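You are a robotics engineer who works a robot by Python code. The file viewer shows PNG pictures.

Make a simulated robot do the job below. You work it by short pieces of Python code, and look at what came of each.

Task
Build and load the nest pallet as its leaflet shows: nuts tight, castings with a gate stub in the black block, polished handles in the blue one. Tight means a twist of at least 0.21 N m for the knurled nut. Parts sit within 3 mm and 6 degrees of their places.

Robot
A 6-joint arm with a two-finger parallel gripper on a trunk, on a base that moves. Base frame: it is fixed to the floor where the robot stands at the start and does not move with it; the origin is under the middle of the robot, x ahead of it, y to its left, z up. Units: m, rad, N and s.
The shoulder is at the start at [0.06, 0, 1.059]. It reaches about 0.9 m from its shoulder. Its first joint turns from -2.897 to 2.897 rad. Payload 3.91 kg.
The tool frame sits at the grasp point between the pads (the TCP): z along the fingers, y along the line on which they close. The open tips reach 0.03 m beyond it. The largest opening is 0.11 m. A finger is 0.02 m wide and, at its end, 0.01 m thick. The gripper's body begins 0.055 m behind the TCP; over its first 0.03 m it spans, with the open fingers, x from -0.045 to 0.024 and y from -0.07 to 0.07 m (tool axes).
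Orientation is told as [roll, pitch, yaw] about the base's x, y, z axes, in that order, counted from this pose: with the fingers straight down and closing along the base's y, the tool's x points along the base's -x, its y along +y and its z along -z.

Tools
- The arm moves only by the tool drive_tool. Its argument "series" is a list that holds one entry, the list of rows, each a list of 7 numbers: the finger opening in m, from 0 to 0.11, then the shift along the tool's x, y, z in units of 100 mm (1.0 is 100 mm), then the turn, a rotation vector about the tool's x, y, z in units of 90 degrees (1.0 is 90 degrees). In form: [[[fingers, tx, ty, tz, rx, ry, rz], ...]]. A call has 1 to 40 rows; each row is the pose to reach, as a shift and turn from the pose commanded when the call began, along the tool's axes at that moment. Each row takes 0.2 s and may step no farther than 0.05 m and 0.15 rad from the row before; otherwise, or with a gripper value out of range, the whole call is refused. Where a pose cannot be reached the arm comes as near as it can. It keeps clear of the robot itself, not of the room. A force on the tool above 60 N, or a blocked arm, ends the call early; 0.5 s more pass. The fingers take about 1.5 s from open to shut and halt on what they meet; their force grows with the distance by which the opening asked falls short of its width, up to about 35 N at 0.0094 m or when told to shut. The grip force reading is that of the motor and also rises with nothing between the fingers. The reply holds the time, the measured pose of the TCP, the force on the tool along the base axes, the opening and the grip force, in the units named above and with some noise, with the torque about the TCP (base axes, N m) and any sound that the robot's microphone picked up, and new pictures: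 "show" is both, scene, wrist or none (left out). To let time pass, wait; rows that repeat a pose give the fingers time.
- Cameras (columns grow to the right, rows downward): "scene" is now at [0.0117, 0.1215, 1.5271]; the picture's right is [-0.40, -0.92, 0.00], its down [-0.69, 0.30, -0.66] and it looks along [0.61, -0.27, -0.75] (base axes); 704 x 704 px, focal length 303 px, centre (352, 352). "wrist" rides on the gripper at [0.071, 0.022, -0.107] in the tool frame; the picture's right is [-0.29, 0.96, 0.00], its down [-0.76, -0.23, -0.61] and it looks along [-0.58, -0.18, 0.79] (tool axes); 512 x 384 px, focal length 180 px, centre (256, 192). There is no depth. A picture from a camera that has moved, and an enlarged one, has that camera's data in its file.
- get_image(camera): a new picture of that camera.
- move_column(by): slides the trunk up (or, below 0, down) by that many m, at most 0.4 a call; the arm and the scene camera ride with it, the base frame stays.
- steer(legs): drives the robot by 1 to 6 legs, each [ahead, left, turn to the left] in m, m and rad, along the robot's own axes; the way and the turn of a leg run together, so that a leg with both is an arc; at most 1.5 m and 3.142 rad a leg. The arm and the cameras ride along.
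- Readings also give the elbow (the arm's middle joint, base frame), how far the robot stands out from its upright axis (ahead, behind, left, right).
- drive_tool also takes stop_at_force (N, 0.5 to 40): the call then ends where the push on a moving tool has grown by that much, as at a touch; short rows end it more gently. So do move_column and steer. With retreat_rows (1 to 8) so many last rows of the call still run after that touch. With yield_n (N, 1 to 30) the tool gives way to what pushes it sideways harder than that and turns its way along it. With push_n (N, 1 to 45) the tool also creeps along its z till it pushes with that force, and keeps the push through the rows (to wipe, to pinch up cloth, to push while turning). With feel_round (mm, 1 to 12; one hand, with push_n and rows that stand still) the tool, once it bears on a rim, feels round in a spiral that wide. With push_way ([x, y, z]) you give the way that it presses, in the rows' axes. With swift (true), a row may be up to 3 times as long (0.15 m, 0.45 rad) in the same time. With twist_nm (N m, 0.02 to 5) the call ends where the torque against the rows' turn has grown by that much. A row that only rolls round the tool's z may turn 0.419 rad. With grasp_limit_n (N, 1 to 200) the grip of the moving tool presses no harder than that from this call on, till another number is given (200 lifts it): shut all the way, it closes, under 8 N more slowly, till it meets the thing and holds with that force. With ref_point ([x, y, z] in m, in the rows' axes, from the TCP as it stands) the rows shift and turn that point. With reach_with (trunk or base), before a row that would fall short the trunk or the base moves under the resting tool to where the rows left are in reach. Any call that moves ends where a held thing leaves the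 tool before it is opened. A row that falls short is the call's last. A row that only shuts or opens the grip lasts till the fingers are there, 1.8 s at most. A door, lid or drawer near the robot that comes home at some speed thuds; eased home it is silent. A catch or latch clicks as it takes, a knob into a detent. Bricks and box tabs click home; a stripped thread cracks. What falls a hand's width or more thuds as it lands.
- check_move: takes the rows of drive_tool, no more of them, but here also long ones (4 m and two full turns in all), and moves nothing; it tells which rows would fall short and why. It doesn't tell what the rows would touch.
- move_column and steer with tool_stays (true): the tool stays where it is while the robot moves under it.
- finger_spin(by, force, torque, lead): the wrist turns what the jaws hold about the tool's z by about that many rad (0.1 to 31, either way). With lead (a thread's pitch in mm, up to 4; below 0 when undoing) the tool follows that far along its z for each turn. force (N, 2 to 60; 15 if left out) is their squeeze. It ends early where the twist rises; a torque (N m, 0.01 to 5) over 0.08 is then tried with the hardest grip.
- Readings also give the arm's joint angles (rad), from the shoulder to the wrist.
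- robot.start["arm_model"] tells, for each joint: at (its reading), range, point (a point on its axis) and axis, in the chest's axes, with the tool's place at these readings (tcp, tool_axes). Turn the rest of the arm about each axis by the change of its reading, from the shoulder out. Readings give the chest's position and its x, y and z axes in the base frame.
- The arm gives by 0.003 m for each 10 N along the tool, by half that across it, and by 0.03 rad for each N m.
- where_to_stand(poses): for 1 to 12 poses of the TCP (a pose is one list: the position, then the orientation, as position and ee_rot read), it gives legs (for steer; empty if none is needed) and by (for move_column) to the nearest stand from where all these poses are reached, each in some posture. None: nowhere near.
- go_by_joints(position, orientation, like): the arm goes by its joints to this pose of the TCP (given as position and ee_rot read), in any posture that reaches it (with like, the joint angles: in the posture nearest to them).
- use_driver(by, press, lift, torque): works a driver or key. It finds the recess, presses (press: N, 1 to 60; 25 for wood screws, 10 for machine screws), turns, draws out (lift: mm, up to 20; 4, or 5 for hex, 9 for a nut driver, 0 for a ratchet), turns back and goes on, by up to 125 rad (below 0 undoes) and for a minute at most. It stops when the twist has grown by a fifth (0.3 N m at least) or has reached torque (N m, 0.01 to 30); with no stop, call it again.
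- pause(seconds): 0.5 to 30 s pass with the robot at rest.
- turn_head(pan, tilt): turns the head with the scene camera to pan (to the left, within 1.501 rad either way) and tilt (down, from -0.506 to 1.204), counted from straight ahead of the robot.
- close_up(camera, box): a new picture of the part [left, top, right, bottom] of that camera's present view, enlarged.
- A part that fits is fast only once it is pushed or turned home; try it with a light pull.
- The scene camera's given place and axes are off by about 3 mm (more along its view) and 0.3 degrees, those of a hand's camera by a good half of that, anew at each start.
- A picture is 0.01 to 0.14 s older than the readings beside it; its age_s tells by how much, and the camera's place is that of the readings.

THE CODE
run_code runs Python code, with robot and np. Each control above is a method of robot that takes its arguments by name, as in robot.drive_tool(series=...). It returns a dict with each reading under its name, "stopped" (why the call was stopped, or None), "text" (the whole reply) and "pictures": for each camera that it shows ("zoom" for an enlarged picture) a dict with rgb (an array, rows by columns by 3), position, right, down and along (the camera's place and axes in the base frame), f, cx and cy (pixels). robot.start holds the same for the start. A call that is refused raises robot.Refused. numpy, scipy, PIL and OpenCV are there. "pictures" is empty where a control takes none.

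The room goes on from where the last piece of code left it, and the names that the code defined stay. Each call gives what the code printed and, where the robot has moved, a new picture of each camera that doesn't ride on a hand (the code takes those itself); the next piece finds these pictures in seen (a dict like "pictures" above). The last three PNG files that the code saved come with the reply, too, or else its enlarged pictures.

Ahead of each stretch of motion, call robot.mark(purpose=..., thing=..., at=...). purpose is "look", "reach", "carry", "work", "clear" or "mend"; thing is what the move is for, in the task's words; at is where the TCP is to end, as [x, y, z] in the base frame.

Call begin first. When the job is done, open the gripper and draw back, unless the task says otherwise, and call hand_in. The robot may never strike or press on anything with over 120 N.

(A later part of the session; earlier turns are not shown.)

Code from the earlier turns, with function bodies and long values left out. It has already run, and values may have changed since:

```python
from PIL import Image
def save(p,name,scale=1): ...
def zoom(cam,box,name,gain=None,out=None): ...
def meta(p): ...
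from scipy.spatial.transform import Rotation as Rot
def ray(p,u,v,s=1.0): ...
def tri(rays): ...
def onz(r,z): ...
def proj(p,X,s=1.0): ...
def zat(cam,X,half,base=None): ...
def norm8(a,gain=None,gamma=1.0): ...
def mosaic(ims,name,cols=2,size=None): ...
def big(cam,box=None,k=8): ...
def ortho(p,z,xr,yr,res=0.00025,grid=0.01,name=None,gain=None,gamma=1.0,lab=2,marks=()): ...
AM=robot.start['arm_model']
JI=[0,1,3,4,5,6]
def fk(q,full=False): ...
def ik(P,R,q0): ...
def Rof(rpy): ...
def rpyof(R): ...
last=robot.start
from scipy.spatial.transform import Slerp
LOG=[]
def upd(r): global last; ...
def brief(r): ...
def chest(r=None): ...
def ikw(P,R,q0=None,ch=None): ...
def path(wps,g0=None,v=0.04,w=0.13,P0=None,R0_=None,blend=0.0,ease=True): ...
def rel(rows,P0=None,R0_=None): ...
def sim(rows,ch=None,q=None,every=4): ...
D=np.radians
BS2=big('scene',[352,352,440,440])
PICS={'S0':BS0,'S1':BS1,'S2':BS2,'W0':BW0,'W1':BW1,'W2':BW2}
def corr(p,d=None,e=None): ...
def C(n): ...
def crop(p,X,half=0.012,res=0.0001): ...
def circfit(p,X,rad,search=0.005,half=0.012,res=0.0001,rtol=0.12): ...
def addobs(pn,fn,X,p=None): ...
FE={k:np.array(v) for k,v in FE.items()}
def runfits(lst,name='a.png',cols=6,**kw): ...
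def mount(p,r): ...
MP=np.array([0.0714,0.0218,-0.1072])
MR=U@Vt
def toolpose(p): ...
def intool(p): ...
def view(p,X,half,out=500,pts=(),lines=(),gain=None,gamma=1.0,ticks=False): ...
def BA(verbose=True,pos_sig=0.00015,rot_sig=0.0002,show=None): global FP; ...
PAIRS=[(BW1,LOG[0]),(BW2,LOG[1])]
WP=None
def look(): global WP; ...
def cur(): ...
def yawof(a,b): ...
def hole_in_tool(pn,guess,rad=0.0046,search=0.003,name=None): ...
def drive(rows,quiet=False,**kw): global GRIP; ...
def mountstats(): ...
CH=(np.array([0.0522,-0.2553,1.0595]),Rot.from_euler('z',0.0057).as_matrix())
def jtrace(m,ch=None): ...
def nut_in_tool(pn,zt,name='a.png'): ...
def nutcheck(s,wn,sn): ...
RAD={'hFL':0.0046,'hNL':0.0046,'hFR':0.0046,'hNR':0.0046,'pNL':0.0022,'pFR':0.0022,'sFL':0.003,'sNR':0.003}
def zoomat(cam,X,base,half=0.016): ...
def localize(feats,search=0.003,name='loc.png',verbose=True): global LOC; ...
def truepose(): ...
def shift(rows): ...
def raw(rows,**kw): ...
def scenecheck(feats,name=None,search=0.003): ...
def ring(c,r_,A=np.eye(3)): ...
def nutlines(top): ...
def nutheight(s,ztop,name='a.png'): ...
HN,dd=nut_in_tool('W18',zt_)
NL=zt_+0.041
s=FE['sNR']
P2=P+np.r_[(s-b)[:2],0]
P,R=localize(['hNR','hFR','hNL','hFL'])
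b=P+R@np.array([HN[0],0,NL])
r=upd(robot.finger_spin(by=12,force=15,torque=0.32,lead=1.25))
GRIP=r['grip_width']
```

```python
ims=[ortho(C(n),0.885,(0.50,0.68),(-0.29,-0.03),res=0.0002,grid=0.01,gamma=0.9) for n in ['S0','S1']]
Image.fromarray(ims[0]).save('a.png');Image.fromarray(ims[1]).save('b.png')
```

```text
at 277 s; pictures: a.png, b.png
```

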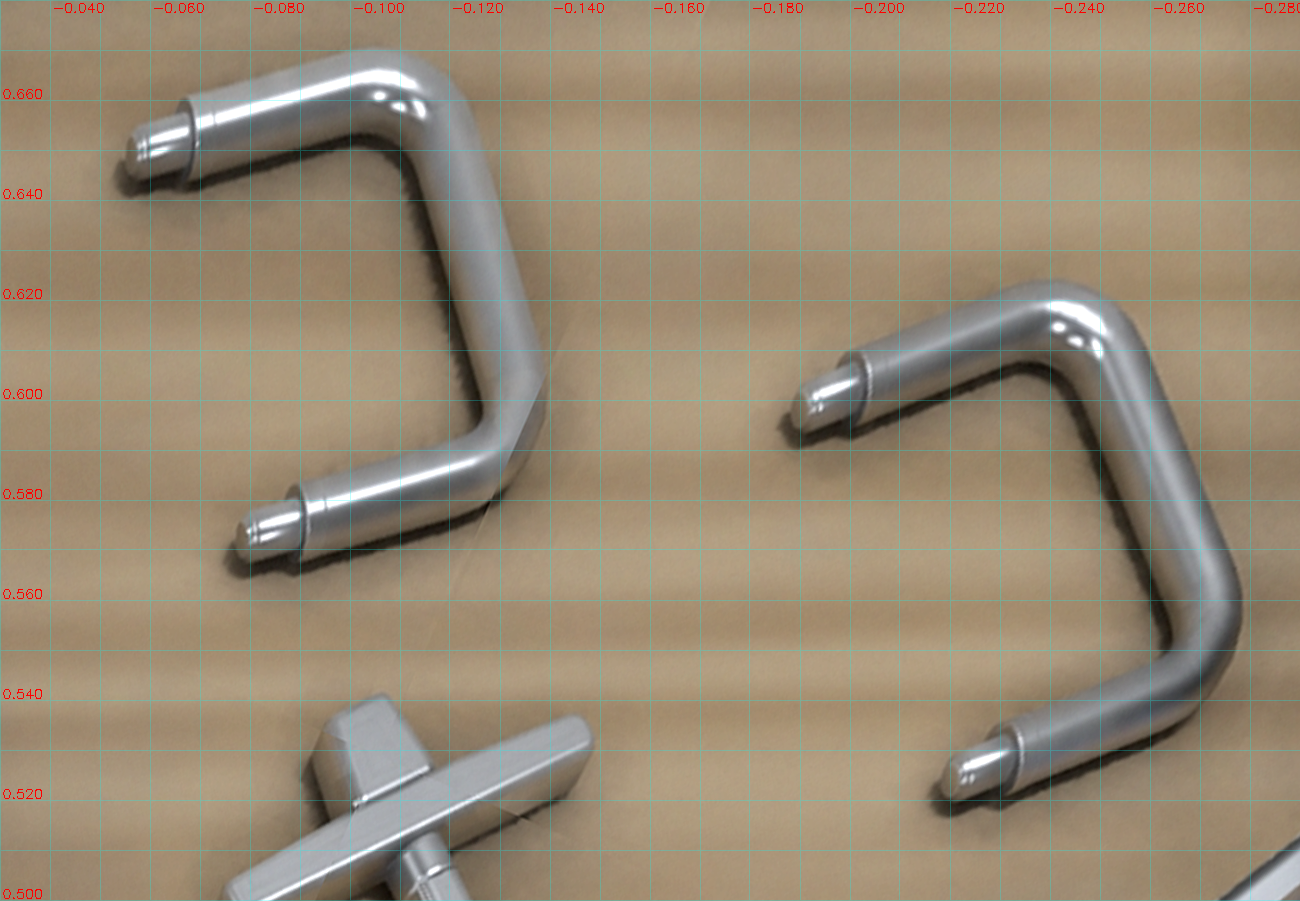

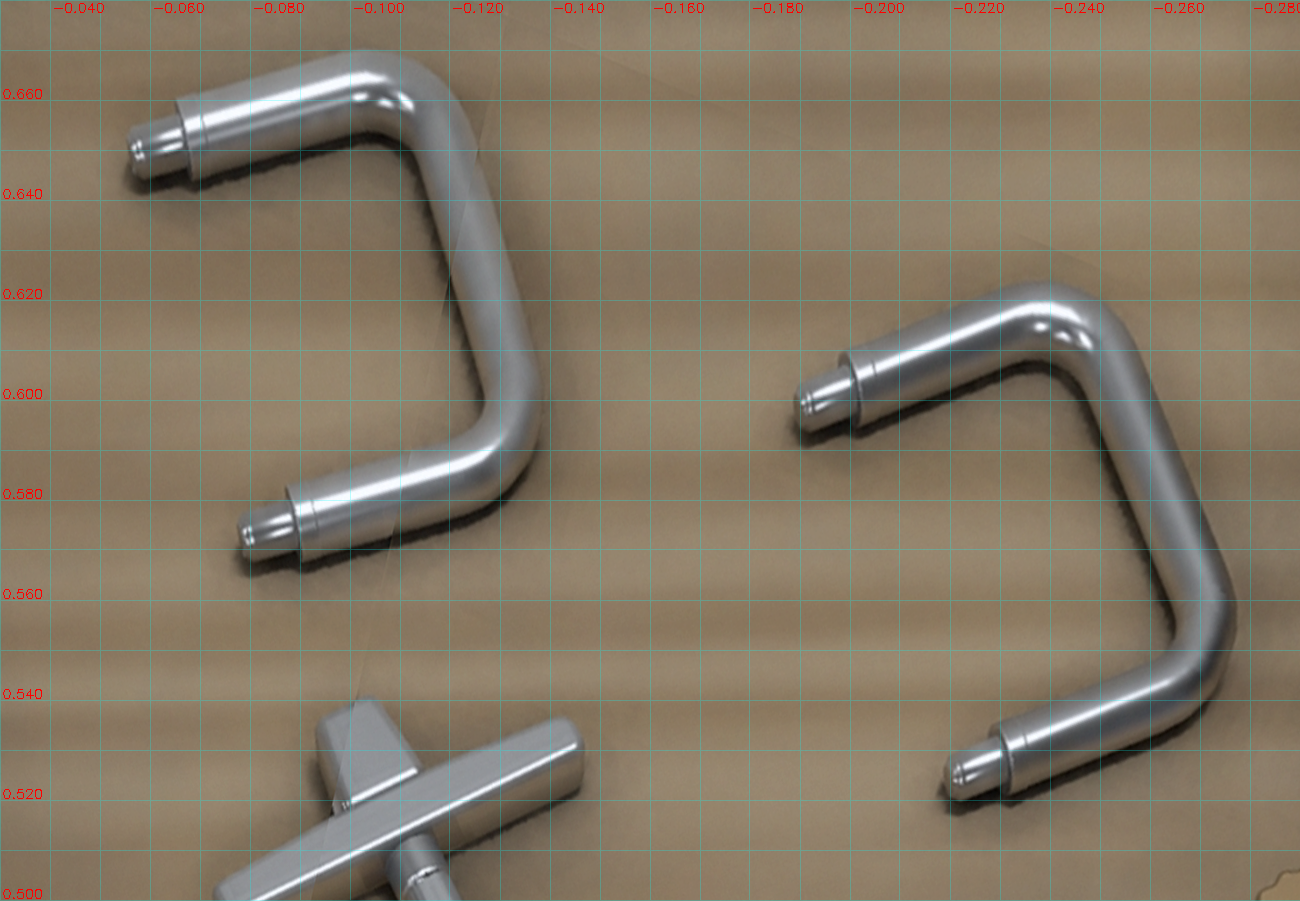

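```python
def boxlines(lo,hi,P=np.zeros(3),R=np.eye(3)):
    c=lambda i,j,k: P+R@np.array([(lo,hi)[i][0],(lo,hi)[j][1],(lo,hi)[k][2]])
    return [[c(0,0,k),c(1,0,k),c(1,1,k),c(0,1,k),c(0,0,k)] for k in(0,1)]+[[c(i,j,0),c(i,j,1)] for i in(0,1) for j in(0,1)]
def handlines(P,R):
    return boxlines((-0.045,-0.07,-0.085),(0.024,0.07,-0.055),P,R)+[[P+R@MP,P+R@(MP+0.02*MR[:,k])] for k in range(3)]+[[P,P+R@np.array([0,0,-0.205])]]
PICS['S19']=big('scene',[0,264,264,528],k=8)
P,R=cur()
q=view(C('S19'),P+R@np.array([0,0,-0.08]),0.14,1000,lines=handlines(P,R),gamma=0.6); Image.fromarray(q['rgb']).save('a.png')
P4,R4=toolpose(PICS['W4'])
q=view(C('S4'),P4+R4@np.array([0.02,0,-0.08]),0.13,1000,lines=handlines(P4,R4),gamma=0.6); Image.fromarray(q['rgb']).save('b.png')
P2,R2=toolpose(PICS['W2'])
PICS['S2c']=dict(BS2['base'],cam='scene')
q=view(corr(PICS['S2c']),P2+R2@np.array([0.02,0,-0.08]),0.13,800,lines=handlines(P2,R2),gamma=0.6); Image.fromarray(q['rgb']).save('c.png')
```

```text
at 277 s; pictures: a.png, b.png, c.png
```

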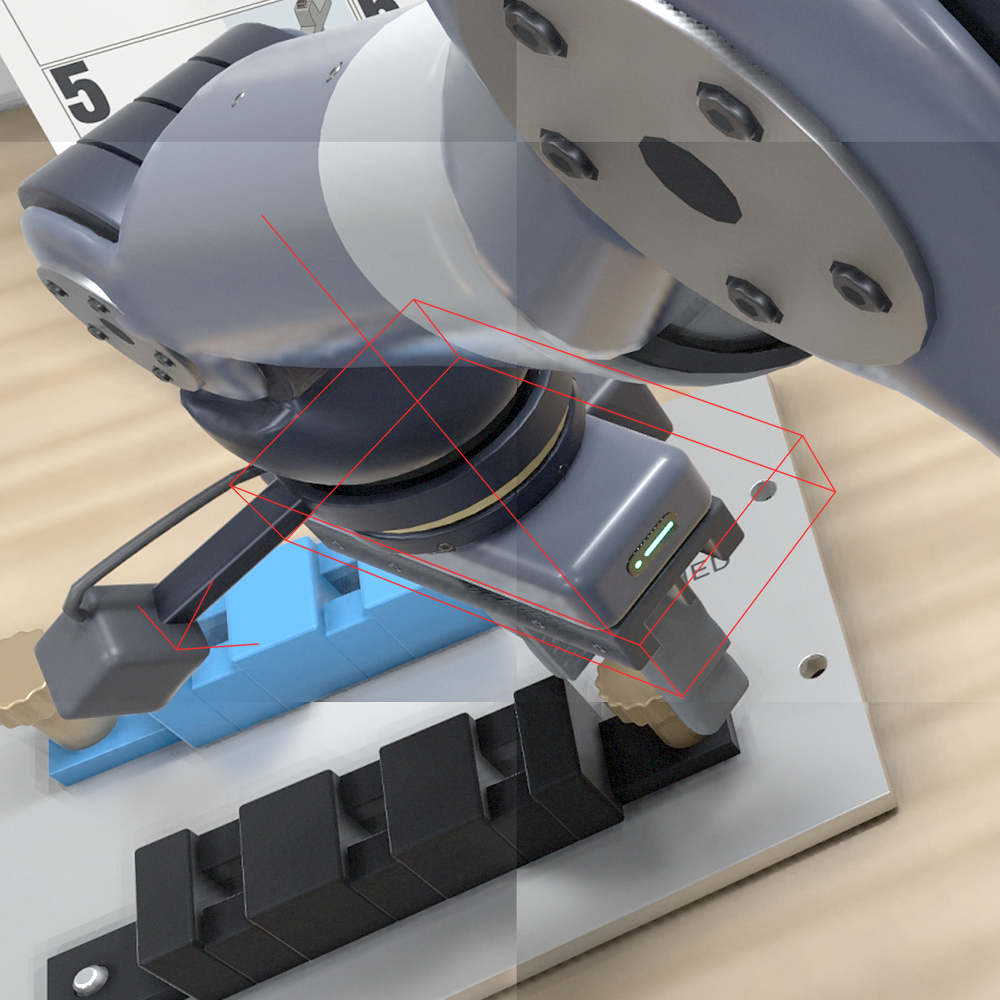

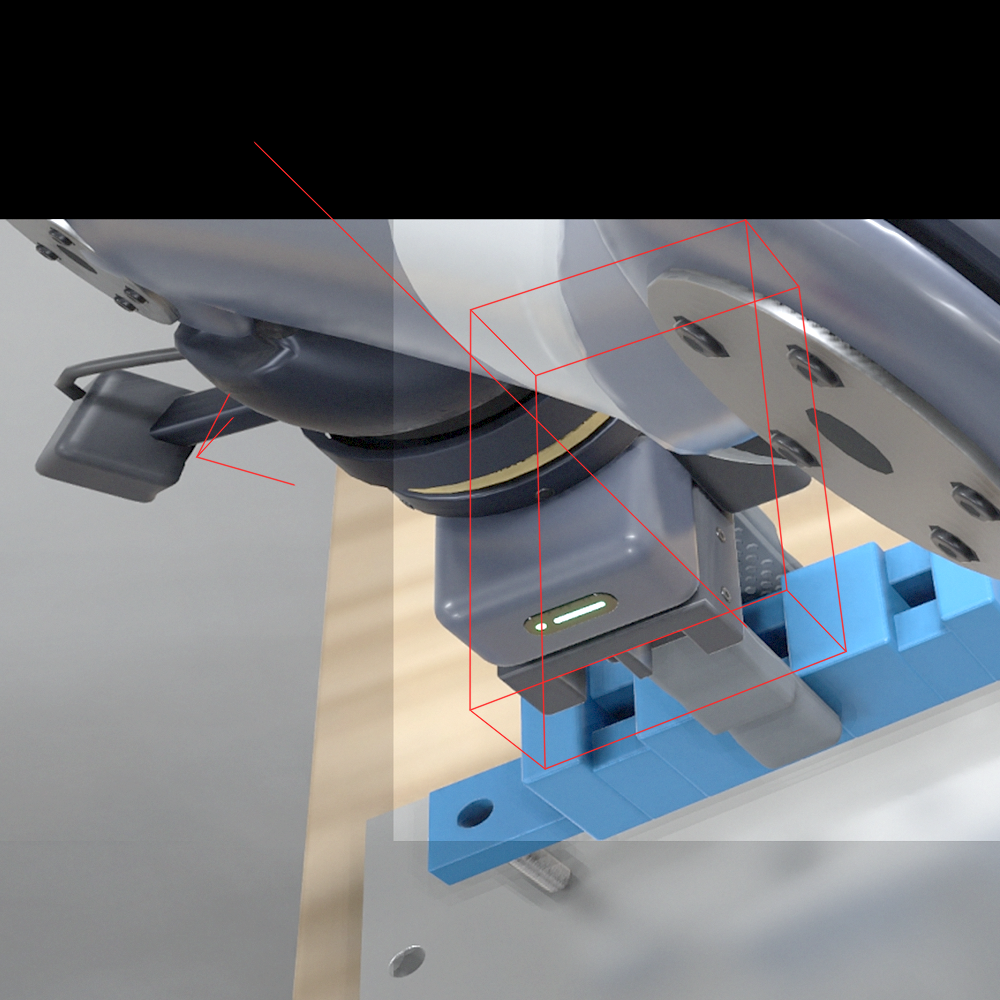

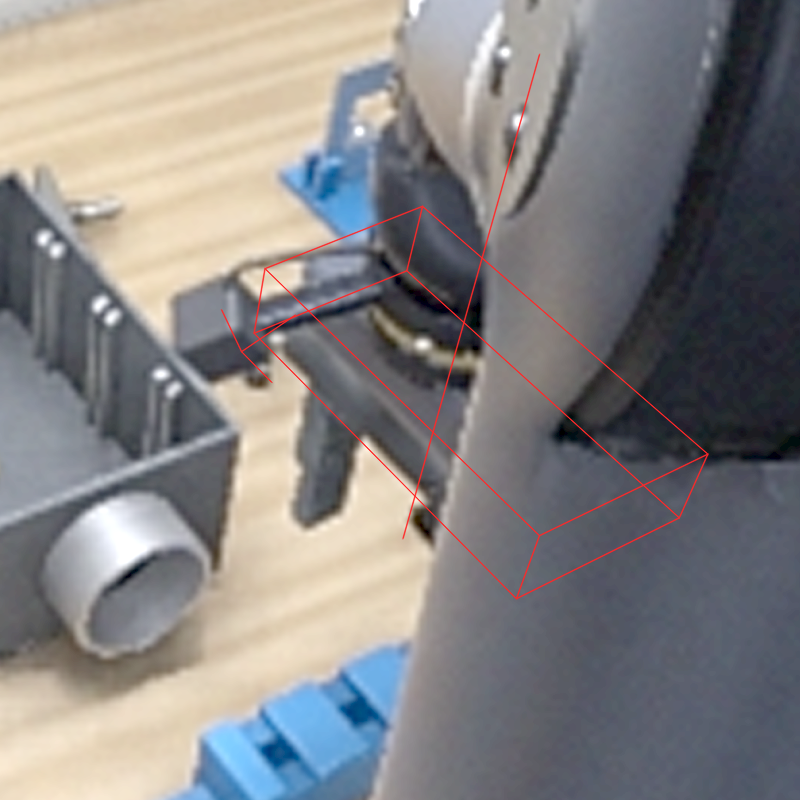

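```python
# rays from the uncorrected ortho picture of S1 (plane 0.893, 0.5 mm/px, x from .85, y from .05)
def rS1(c,r_):
    X=np.array([0.85-r_*0.0005,0.05-c*0.0005,0.893]); return ray(C('S1'),*proj(PICS['S1'],X))
def rS0c(c,r_): return ray(C('S0'),(310+c*190/1100-176)*8,(235+r_*190/1100-176)*8)
def rW(n,c,r_): return ray(corr(dict(PICS[n]['base'],cam='wrist')),c,r_,2)
FLt=tri([rS1(786,93),rS0c(472,231)]);FRt=tri([rS1(1074,72),rS0c(660,171)]);NRt=tri([rS1(1107,531),rW('W2',757,275)]); print(FLt,FRt,NRt)
zb=NRt[0][2]; print('NLt',onz(rS1(821,551),zb),'NLb',onz(rS1(752,695),0.879))
def rS5(c,r_):
    X=np.array([0.86-r_*0.0004,-0.40-c*0.0004,0.893]); return ray(C('S5'),*proj(C('S5'),X))
print('rack plate1 top-left',tri([rS5(765,432),rW('W7',834,240)]),'plate2',tri([rS5(755,282),rW('W7',1012,183)]))
print('rack base',onz(rS5(567,704),0.879),onz(rS5(887,680),0.879),onz(rS5(535,290),0.879))
print('lid',onz(rS5(902,820),0.879),onz(rS5(1205,864),0.879),onz(rS5(1293,366),0.887))
print('table right',onz(rS5(1412,1220),0.879),onz(rS5(1338,142),0.879))
print('wall floor',[onz(rW('W1',*uv),0) for uv in [(343,180),(420,310)]],[onz(ray(corr(dict(PICS['S5']['base'],cam='scene')),*uv),0) for uv in [(514,486),(470,440)]])
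ims=[ortho(C(n),0.891,(0.35,0.44),(-0.28,-0.18),res=0.00015,grid=0.01,gamma=1.0) for n in ['S1','W17']]
ims+=[ortho(C(n),0.891,(0.34,0.43),(-0.135,-0.035),res=0.00015,grid=0.01,gamma=1.0) for n in ['S0','S1']]
mosaic(ims,'a.png')
```

```text
(array([ 0.7023, -0.3155,  0.973 ]), [0.39, 0.39]) (array([ 0.7107, -0.4393,  0.9738]), [0.45, 0.45]) (array([ 0.5122, -0.4518,  0.9769]), [0.25, 0.25])
NLt [ 0.5033 -0.3292  0.9769] NLb [ 0.5092 -0.33    0.879 ]
rack plate1 top-left (array([ 0.6143, -0.6385,  0.9665]), [0.44, 0.44]) plate2 (array([ 0.6678, -0.6357,  0.9644]), [1.56, 1.56])
rack base [ 0.5898 -0.6379  0.879 ] [ 0.5996 -0.7687  0.879 ] [ 0.759  -0.6248  0.879 ]
lid [ 0.5423 -0.7749  0.879 ] [ 0.5243 -0.8988  0.879 ] [ 0.7198 -0.9247  0.887 ]
table right [ 0.3788 -0.9834  0.879 ] [ 0.8196 -0.9532  0.879 ]
wall floor [array([ 0.1877, -1.0549,  0.    ]), array([ 0.6623, -1.0165,  0.    ])] [array([ 0.1968, -1.05  ,  0.    ]), array([ 0.4732, -1.0036,  0.    ])]
at 277 s; pictures: a.png
```

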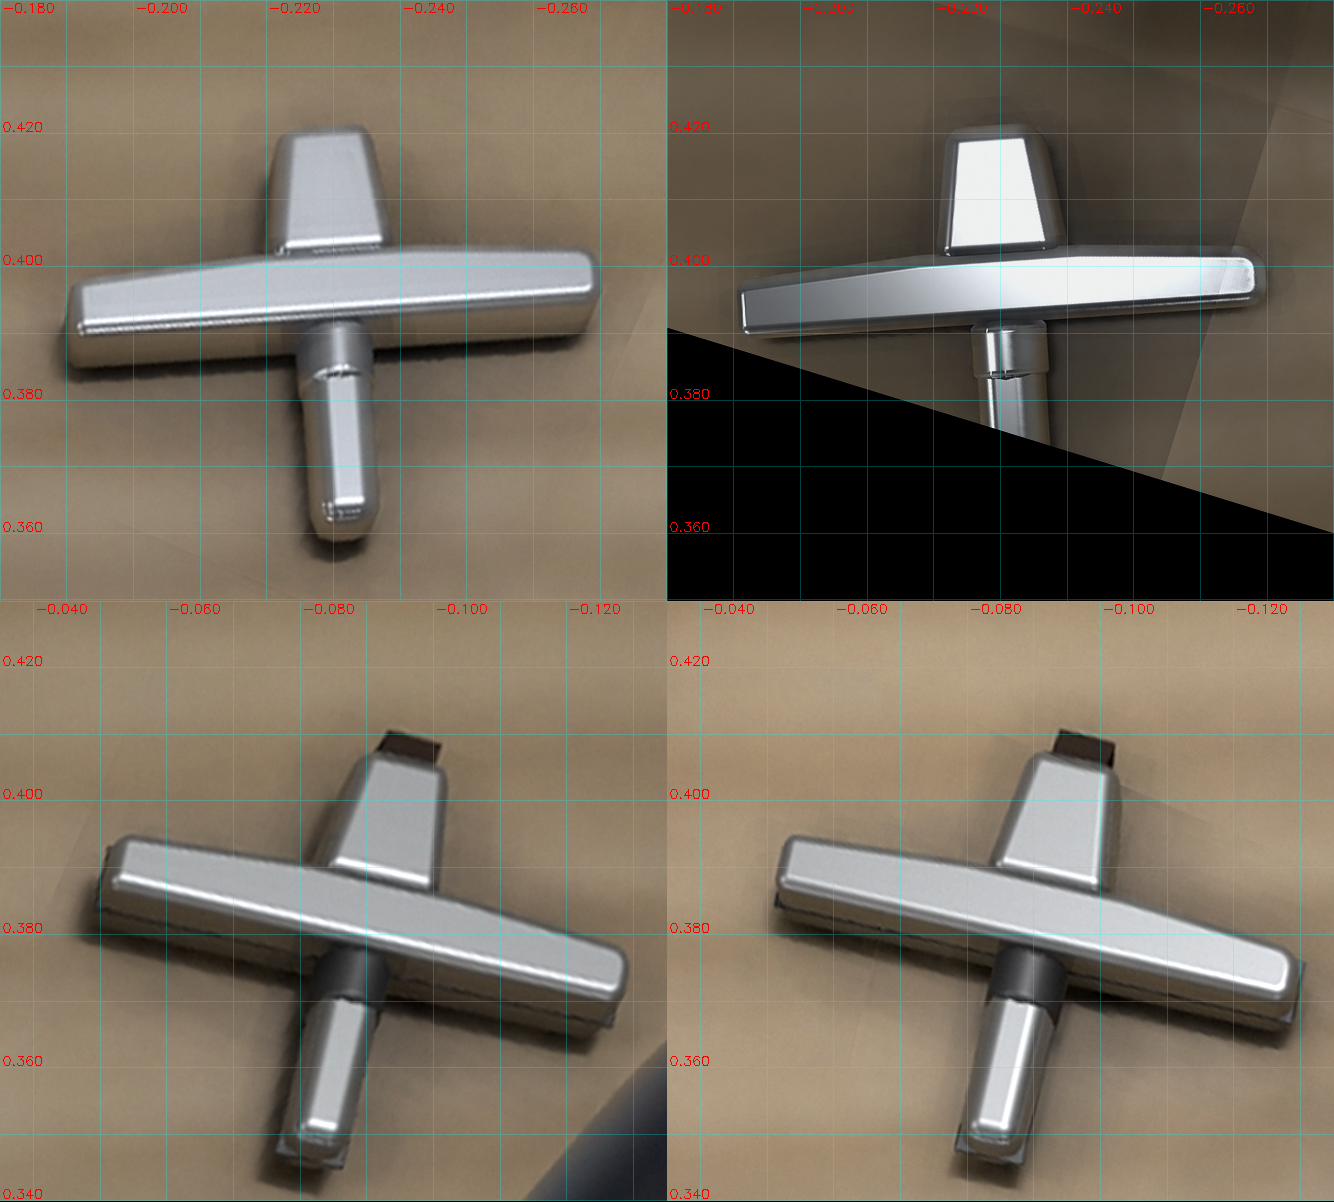

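```python
ZT=0.879; ZP=0.8936; ez=np.array([0,0,1.])
def surf(lo,hi,st=0.005):
    ax=[np.linspace(lo[k],hi[k],max(2,int(np.ceil((hi[k]-lo[k])/st))+1)) for k in range(3)]
    G=np.stack(np.meshgrid(*ax,indexing='ij'),-1).reshape(-1,3)
    return G[(np.isclose(G,lo)|np.isclose(G,hi)).any(1)]
def cyl(r_,z0,z1):
    t=np.linspace(0,2*np.pi,32,endpoint=False); return np.array([[r_*np.cos(a),r_*np.sin(a),z] for a in t for z in np.linspace(z0,z1,8)])
HBODY={'body':surf((-0.024,-0.07,-0.1),(0.024,0.07,-0.055),0.008),'lump':surf((-0.045,-0.025,-0.095),(-0.024,0.025,-0.055),0.008),
 'wrist':np.vstack([cyl(0.04,-0.16,-0.095),cyl(0.05,-0.24,-0.15)]),
 'cam':np.vstack([MP+surf((-0.018,-0.018,-0.036),(0.018,0.018,0.002),0.009)@MR.T,np.linspace([0.03,0.01,-0.115],[0.08,0.025,-0.12],6)])}
def fingers(w):
    a=np.vstack([surf((-0.01,w/2,0.012),(0.01,w/2+0.0105,0.03),0.003),surf((-0.01,w/2,-0.055),(0.01,w/2+0.0155,0.012),0.004)])
    return np.vstack([a,a*[1,-1,1]])
def obox(c,yaw,size,z0,z1): return ('box',np.array([c[0],c[1],(z0+z1)/2]),Rot.from_euler('z',yaw).as_matrix(),np.array([size[0],size[1],z1-z0])/2)
def ocap(a,b,r_): return ('cap',np.array(a,float),np.array(b,float),r_)
def ocyl(c,r_,z0,z1): return ('cyl',np.array(c[:2]),r_,z0,z1)
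def odist(o,X):
    if o[0]=='box':
        d=np.abs((X-o[1])@o[2])-o[3]; return np.linalg.norm(np.maximum(d,0),axis=1)+np.minimum(d.max(1),0)
    if o[0]=='cap':
        ab=o[2]-o[1]; t=np.clip((X-o[1])@ab/(ab@ab),0,1); return np.linalg.norm(X-o[1]-t[:,None]*ab,axis=1)-o[3]
    d=np.stack([np.linalg.norm(X[:,:2]-o[1],axis=1)-o[2],np.abs(X[:,2]-(o[3]+o[4])/2)-(o[4]-o[3])/2],1); return np.linalg.norm(np.maximum(d,0),axis=1)+np.minimum(d.max(1),0)
PC=(FE['hFL']+FE['hNL']+FE['hFR']+FE['hNR'])/4; PV=(FE['hFL']+FE['hNL']-FE['hFR']-FE['hNR']); PV[2]=0; PV/=np.linalg.norm(PV); PU=np.cross(PV,ez); PYAW=np.arctan2(PU[1],PU[0])
def pl(u,v,h=0): return PC+PU*u+PV*v+ez*h
print(PC,PU,PV,np.degrees(PYAW),[(f,np.round([(FE[f]-PC)@PU,(FE[f]-PC)@PV],4)) for f in RAD])
nl=np.cross([0.0606,-0.998,0],[0.157,0.0095,0.264]); nl/=np.linalg.norm(nl); e1=np.array([0.0606,-0.998,0]); e1/=np.linalg.norm(e1)
OB={'table':obox((0.635,-0.33),D(4.2),(0.60,1.27),ZT-0.03,ZT),'box':obox((0.608,-0.384),D(3.7),(0.2,0.125),ZT,0.977),
 'pipe':ocap((0.50,-0.392,0.928),(0.716,-0.378,0.928),0.034),'pipeN':obox((0.492,-0.392),D(3.7),(0.04,0.064),0.896,0.96),'pipeF':obox((0.725,-0.377),D(3.7),(0.04,0.064),0.896,0.96),
 'rackbase':obox((0.68,-0.697),D(4.3),(0.172,0.133),ZT,0.90),'rack':obox((0.672,-0.697),D(4.3),(0.125,0.125),ZT,0.97),
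 'lid':obox((0.632,-0.852),D(-8),(0.2,0.126),ZT,0.89),'lidhandle':obox((0.632,-0.852),D(-8),(0.1,0.016),ZT,0.945),
 'wall':obox((0.45,-1.12),D(4.2),(3,0.2),0,2.5),'leaflet':('box',np.array([0.772,0.009,1.011]),np.array([e1,np.cross(nl,e1),nl]).T,np.array([0.212,0.156,0.003])),
 'plate':obox(PC,PYAW,(0.197,0.28),ZT,ZP),'blue':obox(pl(0.047,0),PYAW,(0.04,0.122),ZP,0.932),'black':obox(pl(-0.047,0),PYAW,(0.04,0.122),ZP,0.932),
 'nut1':ocyl(FE['sFL'],0.014,ZP,0.945),'nut2':ocyl(FE['sNR'],0.014,ZP,0.945)}
def udir(deg): return np.array([np.cos(D(deg)),np.sin(D(deg)),0])
# loose parts: origin, direction toward pegs/stem tip
PARTS={'U1':(np.array([0.6111,-0.0666,0.885])-0.012*udir(105.9),udir(105.9)),'U2':(np.array([0.5615,-0.2042,0.885])-0.012*udir(111.6),udir(111.6)),
 'hA':(np.array([0.512,-0.1095,0.885]),udir(206)),'hB':(np.array([0.3775,-0.0845,0.885]),udir(166.5)),'hC':(np.array([0.392,-0.2305,0.885]),udir(183.7)),
 'hD':(np.array([0.644,-0.533,0.885]),udir(-7)),'hE':(np.array([0.769,-0.49,0.885]),udir(-100)),'hX':(np.array([0.461,-0.906,0.885]),udir(94))}
def partobs(n,o,L,A):
    if n[0]=='U': return {n+'a':ocap(o+A*0.04+L*0.008,o+A*0.04-L*0.047,0.006),n+'b':ocap(o-A*0.04+L*0.008,o-A*0.04-L*0.047,0.006),n+'c':ocap(o+A*0.037-L*0.05,o-A*0.037-L*0.05,0.006)}
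    B=np.array([A,L,np.cross(A,L)]).T
    return {n+'w':('box',o-L*0.0045,B,np.array([0.039,0.0045,0.006])),n+'s':('box',o-L*0.002,B,np.array([0.008,0.033,0.006]))}
PLACED={}
def obstacles(skip=()):
    O=dict(OB)
    for n,(o,L) in PARTS.items():
        if n not in skip: O.update(partobs(n,o,L,np.cross(L,ez)))
    for n,o in PLACED.items():
        if n not in skip: O.update(partobs(n,o,-ez,PU))
    return {k:v for k,v in O.items() if k not in skip}
def clear(P,R,w,O,q=None,ch=None,held=None,top=3):
    S=dict(HBODY,fing=fingers(w))
    if held is not None: S['held']=held
    S={k:P+v@R.T for k,v in S.items()}; off={}
    if q is not None:
        c,A=ch or CH; pts=[c+A@p for p in fk(q,True)[2]]
        S['fore']=np.linspace(pts[2],pts[4],12); off['fore']=0.055; S['upper']=np.linspace(pts[1],pts[2],10); off['upper']=0.065
    out=[(round(1000*(odist(o,X).min()-off.get(k,0)),1),k,n) for k,X in S.items() for n,o in O.items() if not(k=='fing' and n=='table')]
    return sorted(out)[:top]
def grasp(o,L,al,side,h0,gap=0.0007,half=0.006):
    """side=+1: camera on the upper side at pick-up. h0: lower finger corner that far behind the origin"""
    z=np.sin(al)*L-np.cos(al)*ez; up=np.cos(al)*L+np.sin(al)*ez; x=side*up; R=np.array([x,np.cross(z,x),z]).T
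    corner=o-L*h0-ez*(half-gap); return corner+0.01*up-0.03*z,R
def partframe(o,L,N): return o,np.array([np.cross(L,N),L,N]).T
def placed(Pg,Rg,o,L,o2,N2):
    _,B=partframe(o,L,-ez); _,B2=partframe(o2,-ez,N2); M=B2@B.T; return o2+M@(Pg-o),M@Rg
for n in('U1','U2'):
    for al in(10,15,20,30,45,55,60):
        for side in(1,-1):
            P,R=grasp(*PARTS[n],D(al),side,0.024); print(n,al,side,clear(P,R,0.11,obstacles([n])))
```

```text
[0.4914 0.1379 0.8936] [ 0.9957  0.0931 -0.    ] [-0.0931  0.9957  0.    ] 5.339721953437972 [('hFL', array([0.0399, 0.1279])), ('hNL', array([-0.0399,  0.128 ])), ('hFR', array([ 0.0399, -0.128 ])), ('hNR', array([-0.0399, -0.1279])), ('pNL', array([-0.0468,  0.088 ])), ('pFR', array([ 0.047 , -0.0879])), ('sFL', array([0.047 , 0.0879])), ('sNR', array([-0.047 , -0.0878]))]
U1 10 1 [(np.float64(5.7), 'fing', 'hAs'), (np.float64(11.1), 'fing', 'leaflet'), (np.float64(23.5), 'fing', 'hAw')]
U1 10 -1 [(np.float64(5.7), 'fing', 'hAs'), (np.float64(11.1), 'fing', 'leaflet'), (np.float64(23.5), 'fing', 'hAw')]
U1 15 1 [(np.float64(5.8), 'fing', 'hAs'), (np.float64(11.1), 'fing', 'leaflet'), (np.float64(23.2), 'fing', 'hAw')]
U1 15 -1 [(np.float64(5.8), 'fing', 'hAs'), (np.float64(11.1), 'fing', 'leaflet'), (np.float64(23.2), 'fing', 'hAw')]
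U1 20 1 [(np.float64(5.9), 'fing', 'hAs'), (np.float64(11.1), 'fing', 'leaflet'), (np.float64(22.8), 'fing', 'hAw')]
U1 20 -1 [(np.float64(5.9), 'fing', 'hAs'), (np.float64(11.1), 'fing', 'leaflet'), (np.float64(22.8), 'fing', 'hAw')]
U1 30 1 [(np.float64(6.4), 'fing', 'hAs'), (np.float64(11.1), 'fing', 'leaflet'), (np.float64(22.0), 'fing', 'hAw')]
U1 30 -1 [(np.float64(6.4), 'fing', 'hAs'), (np.float64(11.1), 'fing', 'leaflet'), (np.float64(22.0), 'fing', 'hAw')]
U1 45 1 [(np.float64(8.8), 'fing', 'hAs'), (np.float64(10.1), 'fing', 'leaflet'), (np.float64(19.1), 'body', 'leaflet')]
U1 45 -1 [(np.float64(8.8), 'fing', 'hAs'), (np.float64(10.1), 'fing', 'leaflet'), (np.float64(19.1), 'body', 'leaflet')]
U1 55 1 [(np.float64(8.5), 'fing', 'leaflet'), (np.float64(10.1), 'wrist', 'box'), (np.float64(11.1), 'body', 'leaflet')]
U1 55 -1 [(np.float64(4.0), 'cam', 'U2c'), (np.float64(5.0), 'cam', 'U2a'), (np.float64(6.6), 'cam', 'table')]
U1 60 1 [(np.float64(-9.0), 'wrist', 'box'), (np.float64(7.0), 'body', 'leaflet'), (np.float64(7.6), 'fing', 'leaflet')]
U1 60 -1 [(np.float64(-9.6), 'cam', 'table'), (np.float64(-9.0), 'wrist', 'box'), (np.float64(-3.1), 'cam', 'U2c')]
U2 10 1 [(np.float64(27.5), 'lump', 'box'), (np.float64(33.8), 'body', 'box'), (np.float64(40.9), 'wrist', 'box')]
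U2 10 -1 [(np.float64(11.7), 'cam', 'box'), (np.float64(33.8), 'body', 'box'), (np.float64(40.9), 'wrist', 'box')]
U2 15 1 [(np.float64(18.3), 'lump', 'box'), (np.float64(25.0), 'body', 'box'), (np.float64(30.1), 'wrist', 'box')]
U2 15 -1 [(np.float64(2.6), 'cam', 'box'), (np.float64(25.0), 'body', 'box'), (np.float64(30.1), 'wrist', 'box')]
U2 20 1 [(np.float64(8.6), 'lump', 'box'), (np.float64(15.4), 'body', 'box'), (np.float64(19.3), 'wrist', 'box')]
U2 20 -1 [(np.float64(-7.2), 'cam', 'box'), (np.float64(15.4), 'body', 'box'), (np.float64(19.3), 'wrist', 'box')]
U2 30 1 [(np.float64(-6.5), 'lump', 'box'), (np.float64(-2.1), 'body', 'box'), (np.float64(-0.7), 'wrist', 'box')]
U2 30 -1 [(np.float64(-28.9), 'cam', 'box'), (np.float64(-6.6), 'cam', 'pipe'), (np.float64(-2.1), 'body', 'box')]
U2 45 1 [(np.float64(-29.7), 'lump', 'box'), (np.float64(-23.6), 'wrist', 'box'), (np.float64(-22.6), 'body', 'box')]
U2 45 -1 [(np.float64(-49.0), 'cam', 'box'), (np.float64(-32.9), 'cam', 'pipe'), (np.float64(-23.6), 'wrist', 'box')]
U2 55 1 [(np.float64(-39.5), 'wrist', 'box'), (np.float64(-38.6), 'lump', 'box'), (np.float64(-38.5), 'body', 'box')]
U2 55 -1 [(np.float64(-48.8), 'cam', 'box'), (np.float64(-39.5), 'wrist', 'box'), (np.float64(-38.5), 'body', 'box')]
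U2 60 1 [(np.float64(-48.9), 'wrist', 'box'), (np.float64(-44.4), 'body', 'box'), (np.float64(-38.4), 'lump', 'box')]
U2 60 -1 [(np.float64(-48.9), 'wrist', 'box'), (np.float64(-47.7), 'cam', 'box'), (np.float64(-44.4), 'body', 'box')]
at 277 s; pictures: none, as the robot has not moved
```

```python
UR=pl(0,-0.128); UL=pl(0,0.128)
def allik(P,R,ch=None):
    c,A=ch or CH; p=A.T@(P-c); r_=A.T@R; w=p-0.205*r_[:,2]; az=np.arctan2(w[1],w[0]-0.06); sols=[]
    for q5 in(-2.3,-0.8,0.8,2.3):
        for q6 in(-1,1):
            for q7 in(-2,0,2):
                q,e=ik(p,r_,[-az,0.7,0,1.3,q5,q6,q7]); q=(q+np.pi)%(2*np.pi)-np.pi
                if e<1e-4 and q[3]>0.1 and abs(q[0]+az)<0.5 and not any(np.abs(q-s_).max()<0.01 for s_ in sols): sols.append(q)
                if len(sols)==2: break
            if len(sols)==2: break
        if len(sols)==2: break
    return [q for q in sols if all(AM['range'][i][0]+0.03<q[i]<AM['range'][i][1]-0.03 for i in JI)]
o,L=PARTS['U1']
for al,side,h0,tgt,N2,nm in [(45,-1,0.026,UR,PV,'right outside'),(45,1,0.026,UR,PV,'right outside'),(55,1,0.024,UL,PV,'left inside'),(55,1,0.03,UL,PV,'left inside'),(60,1,0.03,UL,PV,'left inside'),(50,-1,0.03,UL,PV,'left inside'),(50,-1,0.033,UL,PV,'left inside')]:
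    Pg,Rg=grasp(o,L,D(al),side,h0); P2,R2=placed(Pg,Rg,o,L,tgt,N2)
    print(nm,al,side,h0); print('   pick',[(float(a),b,c) for a,b,c in clear(Pg,Rg,0.108,obstacles(['U1']))],[q[JI].round(2) for q in allik(Pg,Rg)])
    print('   put ',[(float(a),b,c) for a,b,c in clear(P2,R2,0.096,obstacles(['U1']))],[q[JI].round(2) for q in allik(P2,R2)])
print(last['joint angles'])
```

```text
right outside 45 -1 0.026
   pick [(10.5, 'fing', 'leaflet'), (10.8, 'fing', 'hAs'), (18.7, 'body', 'leaflet')] [array([ 0.01,  1.03,  1.16, -2.36, -1.32,  0.94]), array([ 0.01,  1.03,  1.16,  0.78,  1.32, -2.2 ])]
   put  [(11.8, 'fing', 'plate'), (20.9, 'fing', 'nut2'), (49.8, 'lump', 'hAw')] [array([-0.23,  0.73,  1.69, -2.08, -0.93, -2.19]), array([-0.23,  0.73,  1.7 ,  1.06,  0.93,  0.95])]
right outside 45 1 0.026
   pick [(10.5, 'fing', 'leaflet'), (10.8, 'fing', 'hAs'), (18.7, 'body', 'leaflet')] [array([ 0.01,  1.03,  1.16, -2.36, -1.32, -2.2 ]), array([0.01, 1.03, 1.16, 0.78, 1.32, 0.94])]
   put  [(11.8, 'fing', 'plate'), (20.9, 'fing', 'nut2'), (49.6, 'cam', 'hAw')] [array([-0.23,  0.73,  1.69, -2.08, -0.93,  0.95]), array([-0.23,  0.73,  1.7 ,  1.06,  0.93, -2.19])]
left inside 55 1 0.024
   pick [(9.3, 'fing', 'leaflet'), (10.1, 'wrist', 'box'), (11.1, 'body', 'leaflet')] [array([ 0.05,  1.1 ,  1.12, -2.24, -1.43, -2.28]), array([0.05, 1.1 , 1.12, 0.9 , 1.43, 0.87])]
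   put  [(-6.5, 'fing', 'nut1'), (12.5, 'fing', 'plate'), (28.5, 'body', 'nut1')] [array([-0.78,  0.91,  1.21, -2.42, -0.73,  1.79]), array([-0.78,  0.91,  1.21,  0.72,  0.73, -1.35])]
left inside 55 1 0.03
   pick [(5.1, 'wrist', 'box'), (8.2, 'fing', 'leaflet'), (9.9, 'body', 'leaflet')] [array([ 0.06,  1.11,  1.11, -2.25, -1.44, -2.28]), array([0.06, 1.11, 1.11, 0.9 , 1.44, 0.86])]
   put  [(-4.3, 'fing', 'nut1'), (18.5, 'fing', 'plate'), (33.5, 'body', 'nut1')] [array([-0.78,  0.9 ,  1.21, -2.43, -0.74,  1.8 ]), array([-0.78,  0.9 ,  1.21,  0.71,  0.74, -1.34])]
left inside 60 1 0.03
   pick [(-9.8, 'wrist', 'box'), (5.9, 'body', 'leaflet'), (7.4, 'fing', 'leaflet')] [array([ 0.08,  1.15,  1.08, -2.19, -1.5 , -2.31]), array([0.08, 1.15, 1.08, 0.95, 1.5 , 0.84])]
   put  [(-2.2, 'fing', 'nut1'), (20.0, 'fing', 'plate'), (37.4, 'body', 'nut1')] [array([-0.81,  0.91,  1.15, -2.59, -0.8 ,  1.96]), array([-0.81,  0.91,  1.15,  0.55,  0.8 , -1.19])]
left inside 50 -1 0.03
   pick [(9.0, 'fing', 'leaflet'), (14.0, 'body', 'leaflet'), (15.4, 'fing', 'hAs')] [array([ 0.04,  1.07,  1.13, -2.3 , -1.38,  0.9 ]), array([ 0.04,  1.07,  1.13,  0.84,  1.38, -2.24])]
   put  [(-5.6, 'fing', 'nut1'), (17.1, 'fing', 'plate'), (21.4, 'lump', 'black')] [array([-0.76,  0.9 ,  1.26, -2.26, -0.71, -1.51]), array([-0.76,  0.9 ,  1.26,  0.88,  0.71,  1.63])]
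left inside 50 -1 0.033
   pick [(8.5, 'fing', 'leaflet'), (13.4, 'body', 'leaflet'), (17.5, 'cam', 'U2c')] [array([ 0.04,  1.07,  1.13, -2.31, -1.38,  0.9 ]), array([ 0.04,  1.07,  1.13,  0.83,  1.38, -2.24])]
   put  [(-5.4, 'fing', 'nut1'), (20.1, 'fing', 'plate'), (24.4, 'lump', 'black')] [array([-0.76,  0.9 ,  1.26, -2.27, -0.71, -1.5 ]), array([-0.76,  0.9 ,  1.26,  0.88,  0.71,  1.64])]
[-0.716, 0.616, 0.0, 1.506, 0.003, 1.031, 1.484]
at 277 s; pictures: none, as the robot has not moved
```

```python
def fkw(q,ch=None):
    c,A=ch or CH; p,r_=fk(q); U,_,Vt=np.linalg.svd(r_); return c+A@p,A@U@Vt
def hybrid(Ps,qs,Rend,g0,g1,ts=None,tq=None,v=0.042,w=0.135,R0=None,sm=0.06):
    """positions along Ps (times ts in 0..1), orientation from joint interpolation through qs (times tq)"""
    Ps=np.array(Ps,float); qs=np.array(qs,float)
    if ts is None: d=np.r_[0,np.cumsum(np.linalg.norm(np.diff(Ps,axis=0),axis=1))]; ts=d/d[-1]
    if tq is None: tq=np.linspace(0,1,len(qs))
    N=400; T=np.linspace(0,1,N)
    def smooth(t,X,tx):
        b=min(sm,t,1-t); tt=t+np.linspace(-b,b,9); return np.array([np.interp(tt,tx,X[:,k]).mean() for k in range(X.shape[1])])
    PP=np.array([smooth(t,Ps,ts) for t in T]); RR=Rot.from_matrix([fkw(smooth(t,qs,tq))[1] for t in T])
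    R0=cur()[1] if R0 is None else R0
    e0=(Rot.from_matrix(R0)*RR[0].inv()).as_rotvec(); e1=(Rot.from_matrix(Rend)*RR[N-1].inv()).as_rotvec()
    RR=Rot.from_rotvec(np.outer(1-T,e0)+np.outer(T,e1))*RR
    S=np.r_[0,np.cumsum(np.maximum(np.linalg.norm(np.diff(PP,axis=0),axis=1)/v,(RR[1:]*RR[:-1].inv()).magnitude()/w))]
    n=int(np.ceil(S[-1]+1.65)); vel=np.ones(n); vel[0]=0.5; vel[-1]=0.25; vel[-2]=0.6; sv=np.cumsum(vel)/vel.sum()*S[-1]
    tt=np.clip(np.interp(sv,S,T),0,1); sl=Slerp(T,RR)
    return [(np.array([np.interp(t,T,PP[:,k]) for k in range(3)]),sl(t).as_matrix(),g0+(g1-g0)*min(1,t*1.3)) for t in tt]
def verify(rows,skip=(),held=None,q=None,ch=None,w=None,show=4):
    q=np.array(last['joint angles'] if q is None else q); O=obstacles(skip); res={}; mx=0; m6=9
    for k,(p,r_,g) in enumerate(rows):
        q2,e=ikw(p,r_,q,ch or CH); mx=max(mx,np.abs(q2-q).max()); q=q2; m6=min(m6,abs(q[5]))
        bad=[i for i in JI if not AM['range'][i][0]+0.02<q[i]<AM['range'][i][1]-0.02]
        if bad or e>5e-4: print('  !! row',k,bad,round(e,4),q[JI].round(2))
        for d,a,b in clear(p,r_,g if w is None else w,O,q,ch,held,top=6):
            if (a,b) not in res or d<res[(a,b)][0]: res[(a,b)]=(float(d),k)
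    print('rows',len(rows),'max joint step %.2f'%mx,'min|j6| %.2f'%m6,'end q',q[JI].round(2),sorted([(v,k) for k,v in res.items()])[:show]); return q
CMD=None
def drive(rows,quiet=False,base='abs',**kw):
    """base='abs': from the filtered commanded pose; 'rel': from the reading"""
    global GRIP,CMD
    P0,R0_=cur()
    if CMD is None: CMD=(P0,R0_)
    B=CMD if base=='abs' else (P0,R0_); ser=rel(rows,*B)
    r=upd(robot.drive_tool(series=[ser],**kw)); GRIP=rows[-1][2]
    look(); PAIRS.append((meta(WP),LOG[-1])); P,R=cur()
    Pp=CMD[0]+CMD[1]@np.array(ser[-1][1:4])/10; Rp_=CMD[1]@Rot.from_rotvec(np.array(ser[-1][4:])*np.pi/2).as_matrix()
    dR=Rot.from_matrix(R@Rp_.T).as_rotvec(); loaded=np.linalg.norm(r['ft_force'])>5
    if r['stopped'] or kw.get('push_n') or kw.get('yield_n'): Pp=P
    if np.linalg.norm(dR)>0.03: CMD=(P,R)
    elif loaded: CMD=(Pp,Rp_)
    else: CMD=(Pp+0.35*(P-Pp),Rot.from_rotvec(0.3*dR).as_matrix()@Rp_)
    if not quiet:
        brief(r); print('  pose',P,np.degrees(rpyof(R)).round(2),'err mm',np.round((P-rows[-1][0])*1000,2),'deg',np.degrees(Rot.from_matrix(R@rows[-1][1].T).as_rotvec()).round(2))
    return r
def pickq(P,R,sign=1,ch=None): return [q for q in allik(P,R,ch) if q[5]*sign>0][0]
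o,L=PARTS['U1']; H0=0.028
Pg,Rg=grasp(o,L,D(45),-1,H0); Ppre=Pg+[0,0,0.03]; qg=pickq(Ppre,Rg); q0=np.array(last['joint angles']); P,R=cur()
rows=hybrid([P,P+[0,0,0.04],(0.47,0.02,1.04),(0.58,-0.09,1.04),Ppre+[0,0,0.04],Ppre],[q0,q0,np.r_[qg[:4],0.4*qg[4],1.1,qg[6]*0.97],qg,qg],Rg,0.044,0.108,ts=[0,0.1,0.25,0.65,0.85,1],tq=[0,0.08,0.7,0.9,1],sm=0.04)
verify(rows,['U1'],show=8); print(robot.check_move(series=[rel(rows)])['text'] if len(rows)<=40 else '')
```

```text
rows 27 max joint step 0.18 min|j6| 1.08 end q [ 0.01  0.98  1.16  0.77  1.36 -2.16] [((14.8, 0), ('fing', 'nut2')), ((24.5, 0), ('fing', 'black')), ((25.5, 26), ('fing', 'leaflet')), ((31.0, 26), ('fing', 'hAs')), ((33.7, 26), ('body', 'leaflet')), ((34.0, 26), ('fing', 'hAw')), ((34.7, 25), ('cam', 'box')), ((50.4, 0), ('fing', 'blue'))]
every row is in reach
at 277 s; pictures: scene
```

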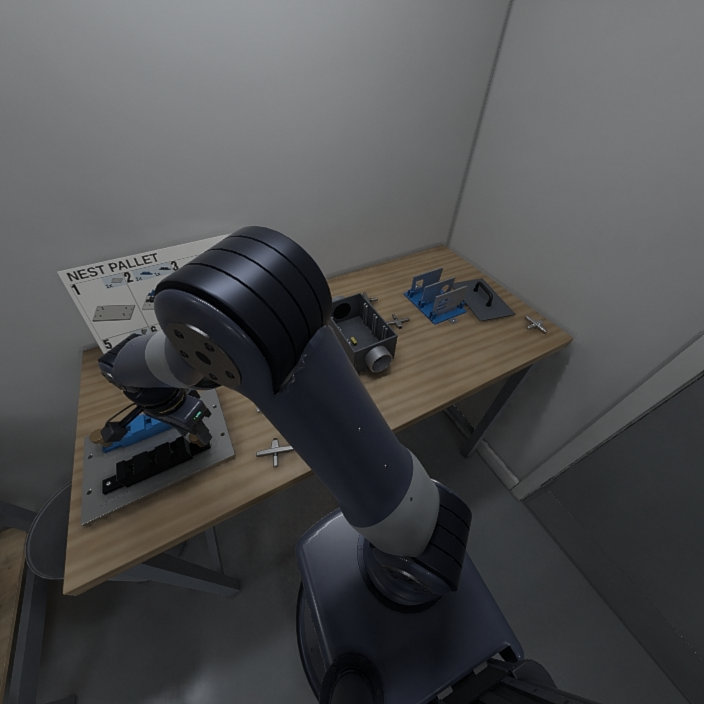

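```python
robot.mark(purpose='reach',thing='bow handle',at=Pg.tolist())
r=drive(rows)
def ulines(o,L,A):
    N=np.cross(A,L); out=[]
    for sg in(-1,1):
        c=o+sg*0.04*A; B=np.array([A,N,L]).T
        out+=[ring(c,0.006,B),ring(c+0.012*L,0.0027,B),ring(c+0.0095*L,0.0043,B)]
    t=np.linspace(0,np.pi/2,8)
    half=[o+0.04*A]+[o+(0.026+0.014*np.cos(a))*A-(0.036+0.014*np.sin(a))*L for a in t]
    other=[2*(o+((p-o)@L)*L)-p for p in half][::-1]
    return out+[half+other]
def bothviews(X,lines,hw=0.07,hs=0.08,name='a.png',out=800,loc=None,gamma=0.8):
    sc=robot.get_image(camera='scene')['pictures']['scene']; zs=zoomat('scene',X,sc,hs*0.8); zw=zoomat('wrist',X,WP,hw*0.7)
    a=view(corr(zw,None,loc),X,hw,out,lines=lines,gamma=gamma); b=view(corr(zs),X,hs,out,lines=lines,gamma=gamma); mosaic([a['rgb'],b['rgb']],name); return a,b
bothviews(o-0.02*L,ulines(o,L,np.cross(L,ez))); save(WP,'w.png',2)
```

```text
{'stopped': None, 'time_s': 282.7, 'position': [0.6276, -0.1204, 0.9364], 'ee_rot': [0.006, -0.786, 1.843], 'ft_force': [0.5, -0.9, -0.1], 'torque': [-0.03, -0.01, 0.0], 'grip_width': 0.108, 'gripper_force': 0.0, 'joint angles': [0.014, 0.979, 0.0, 1.15, 0.768, 1.365, -2.157]}
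  | joints allow a turn about the tool's z of: [5.061, -0.698]
  pose [ 0.6271 -0.1184  0.9371] [  0.3  -45.13 105.53] err mm [ 1.18  0.27 -0.89] deg [ 0.07  0.24 -0.16]
at 283 s; pictures: scene, a.png, w.png
```

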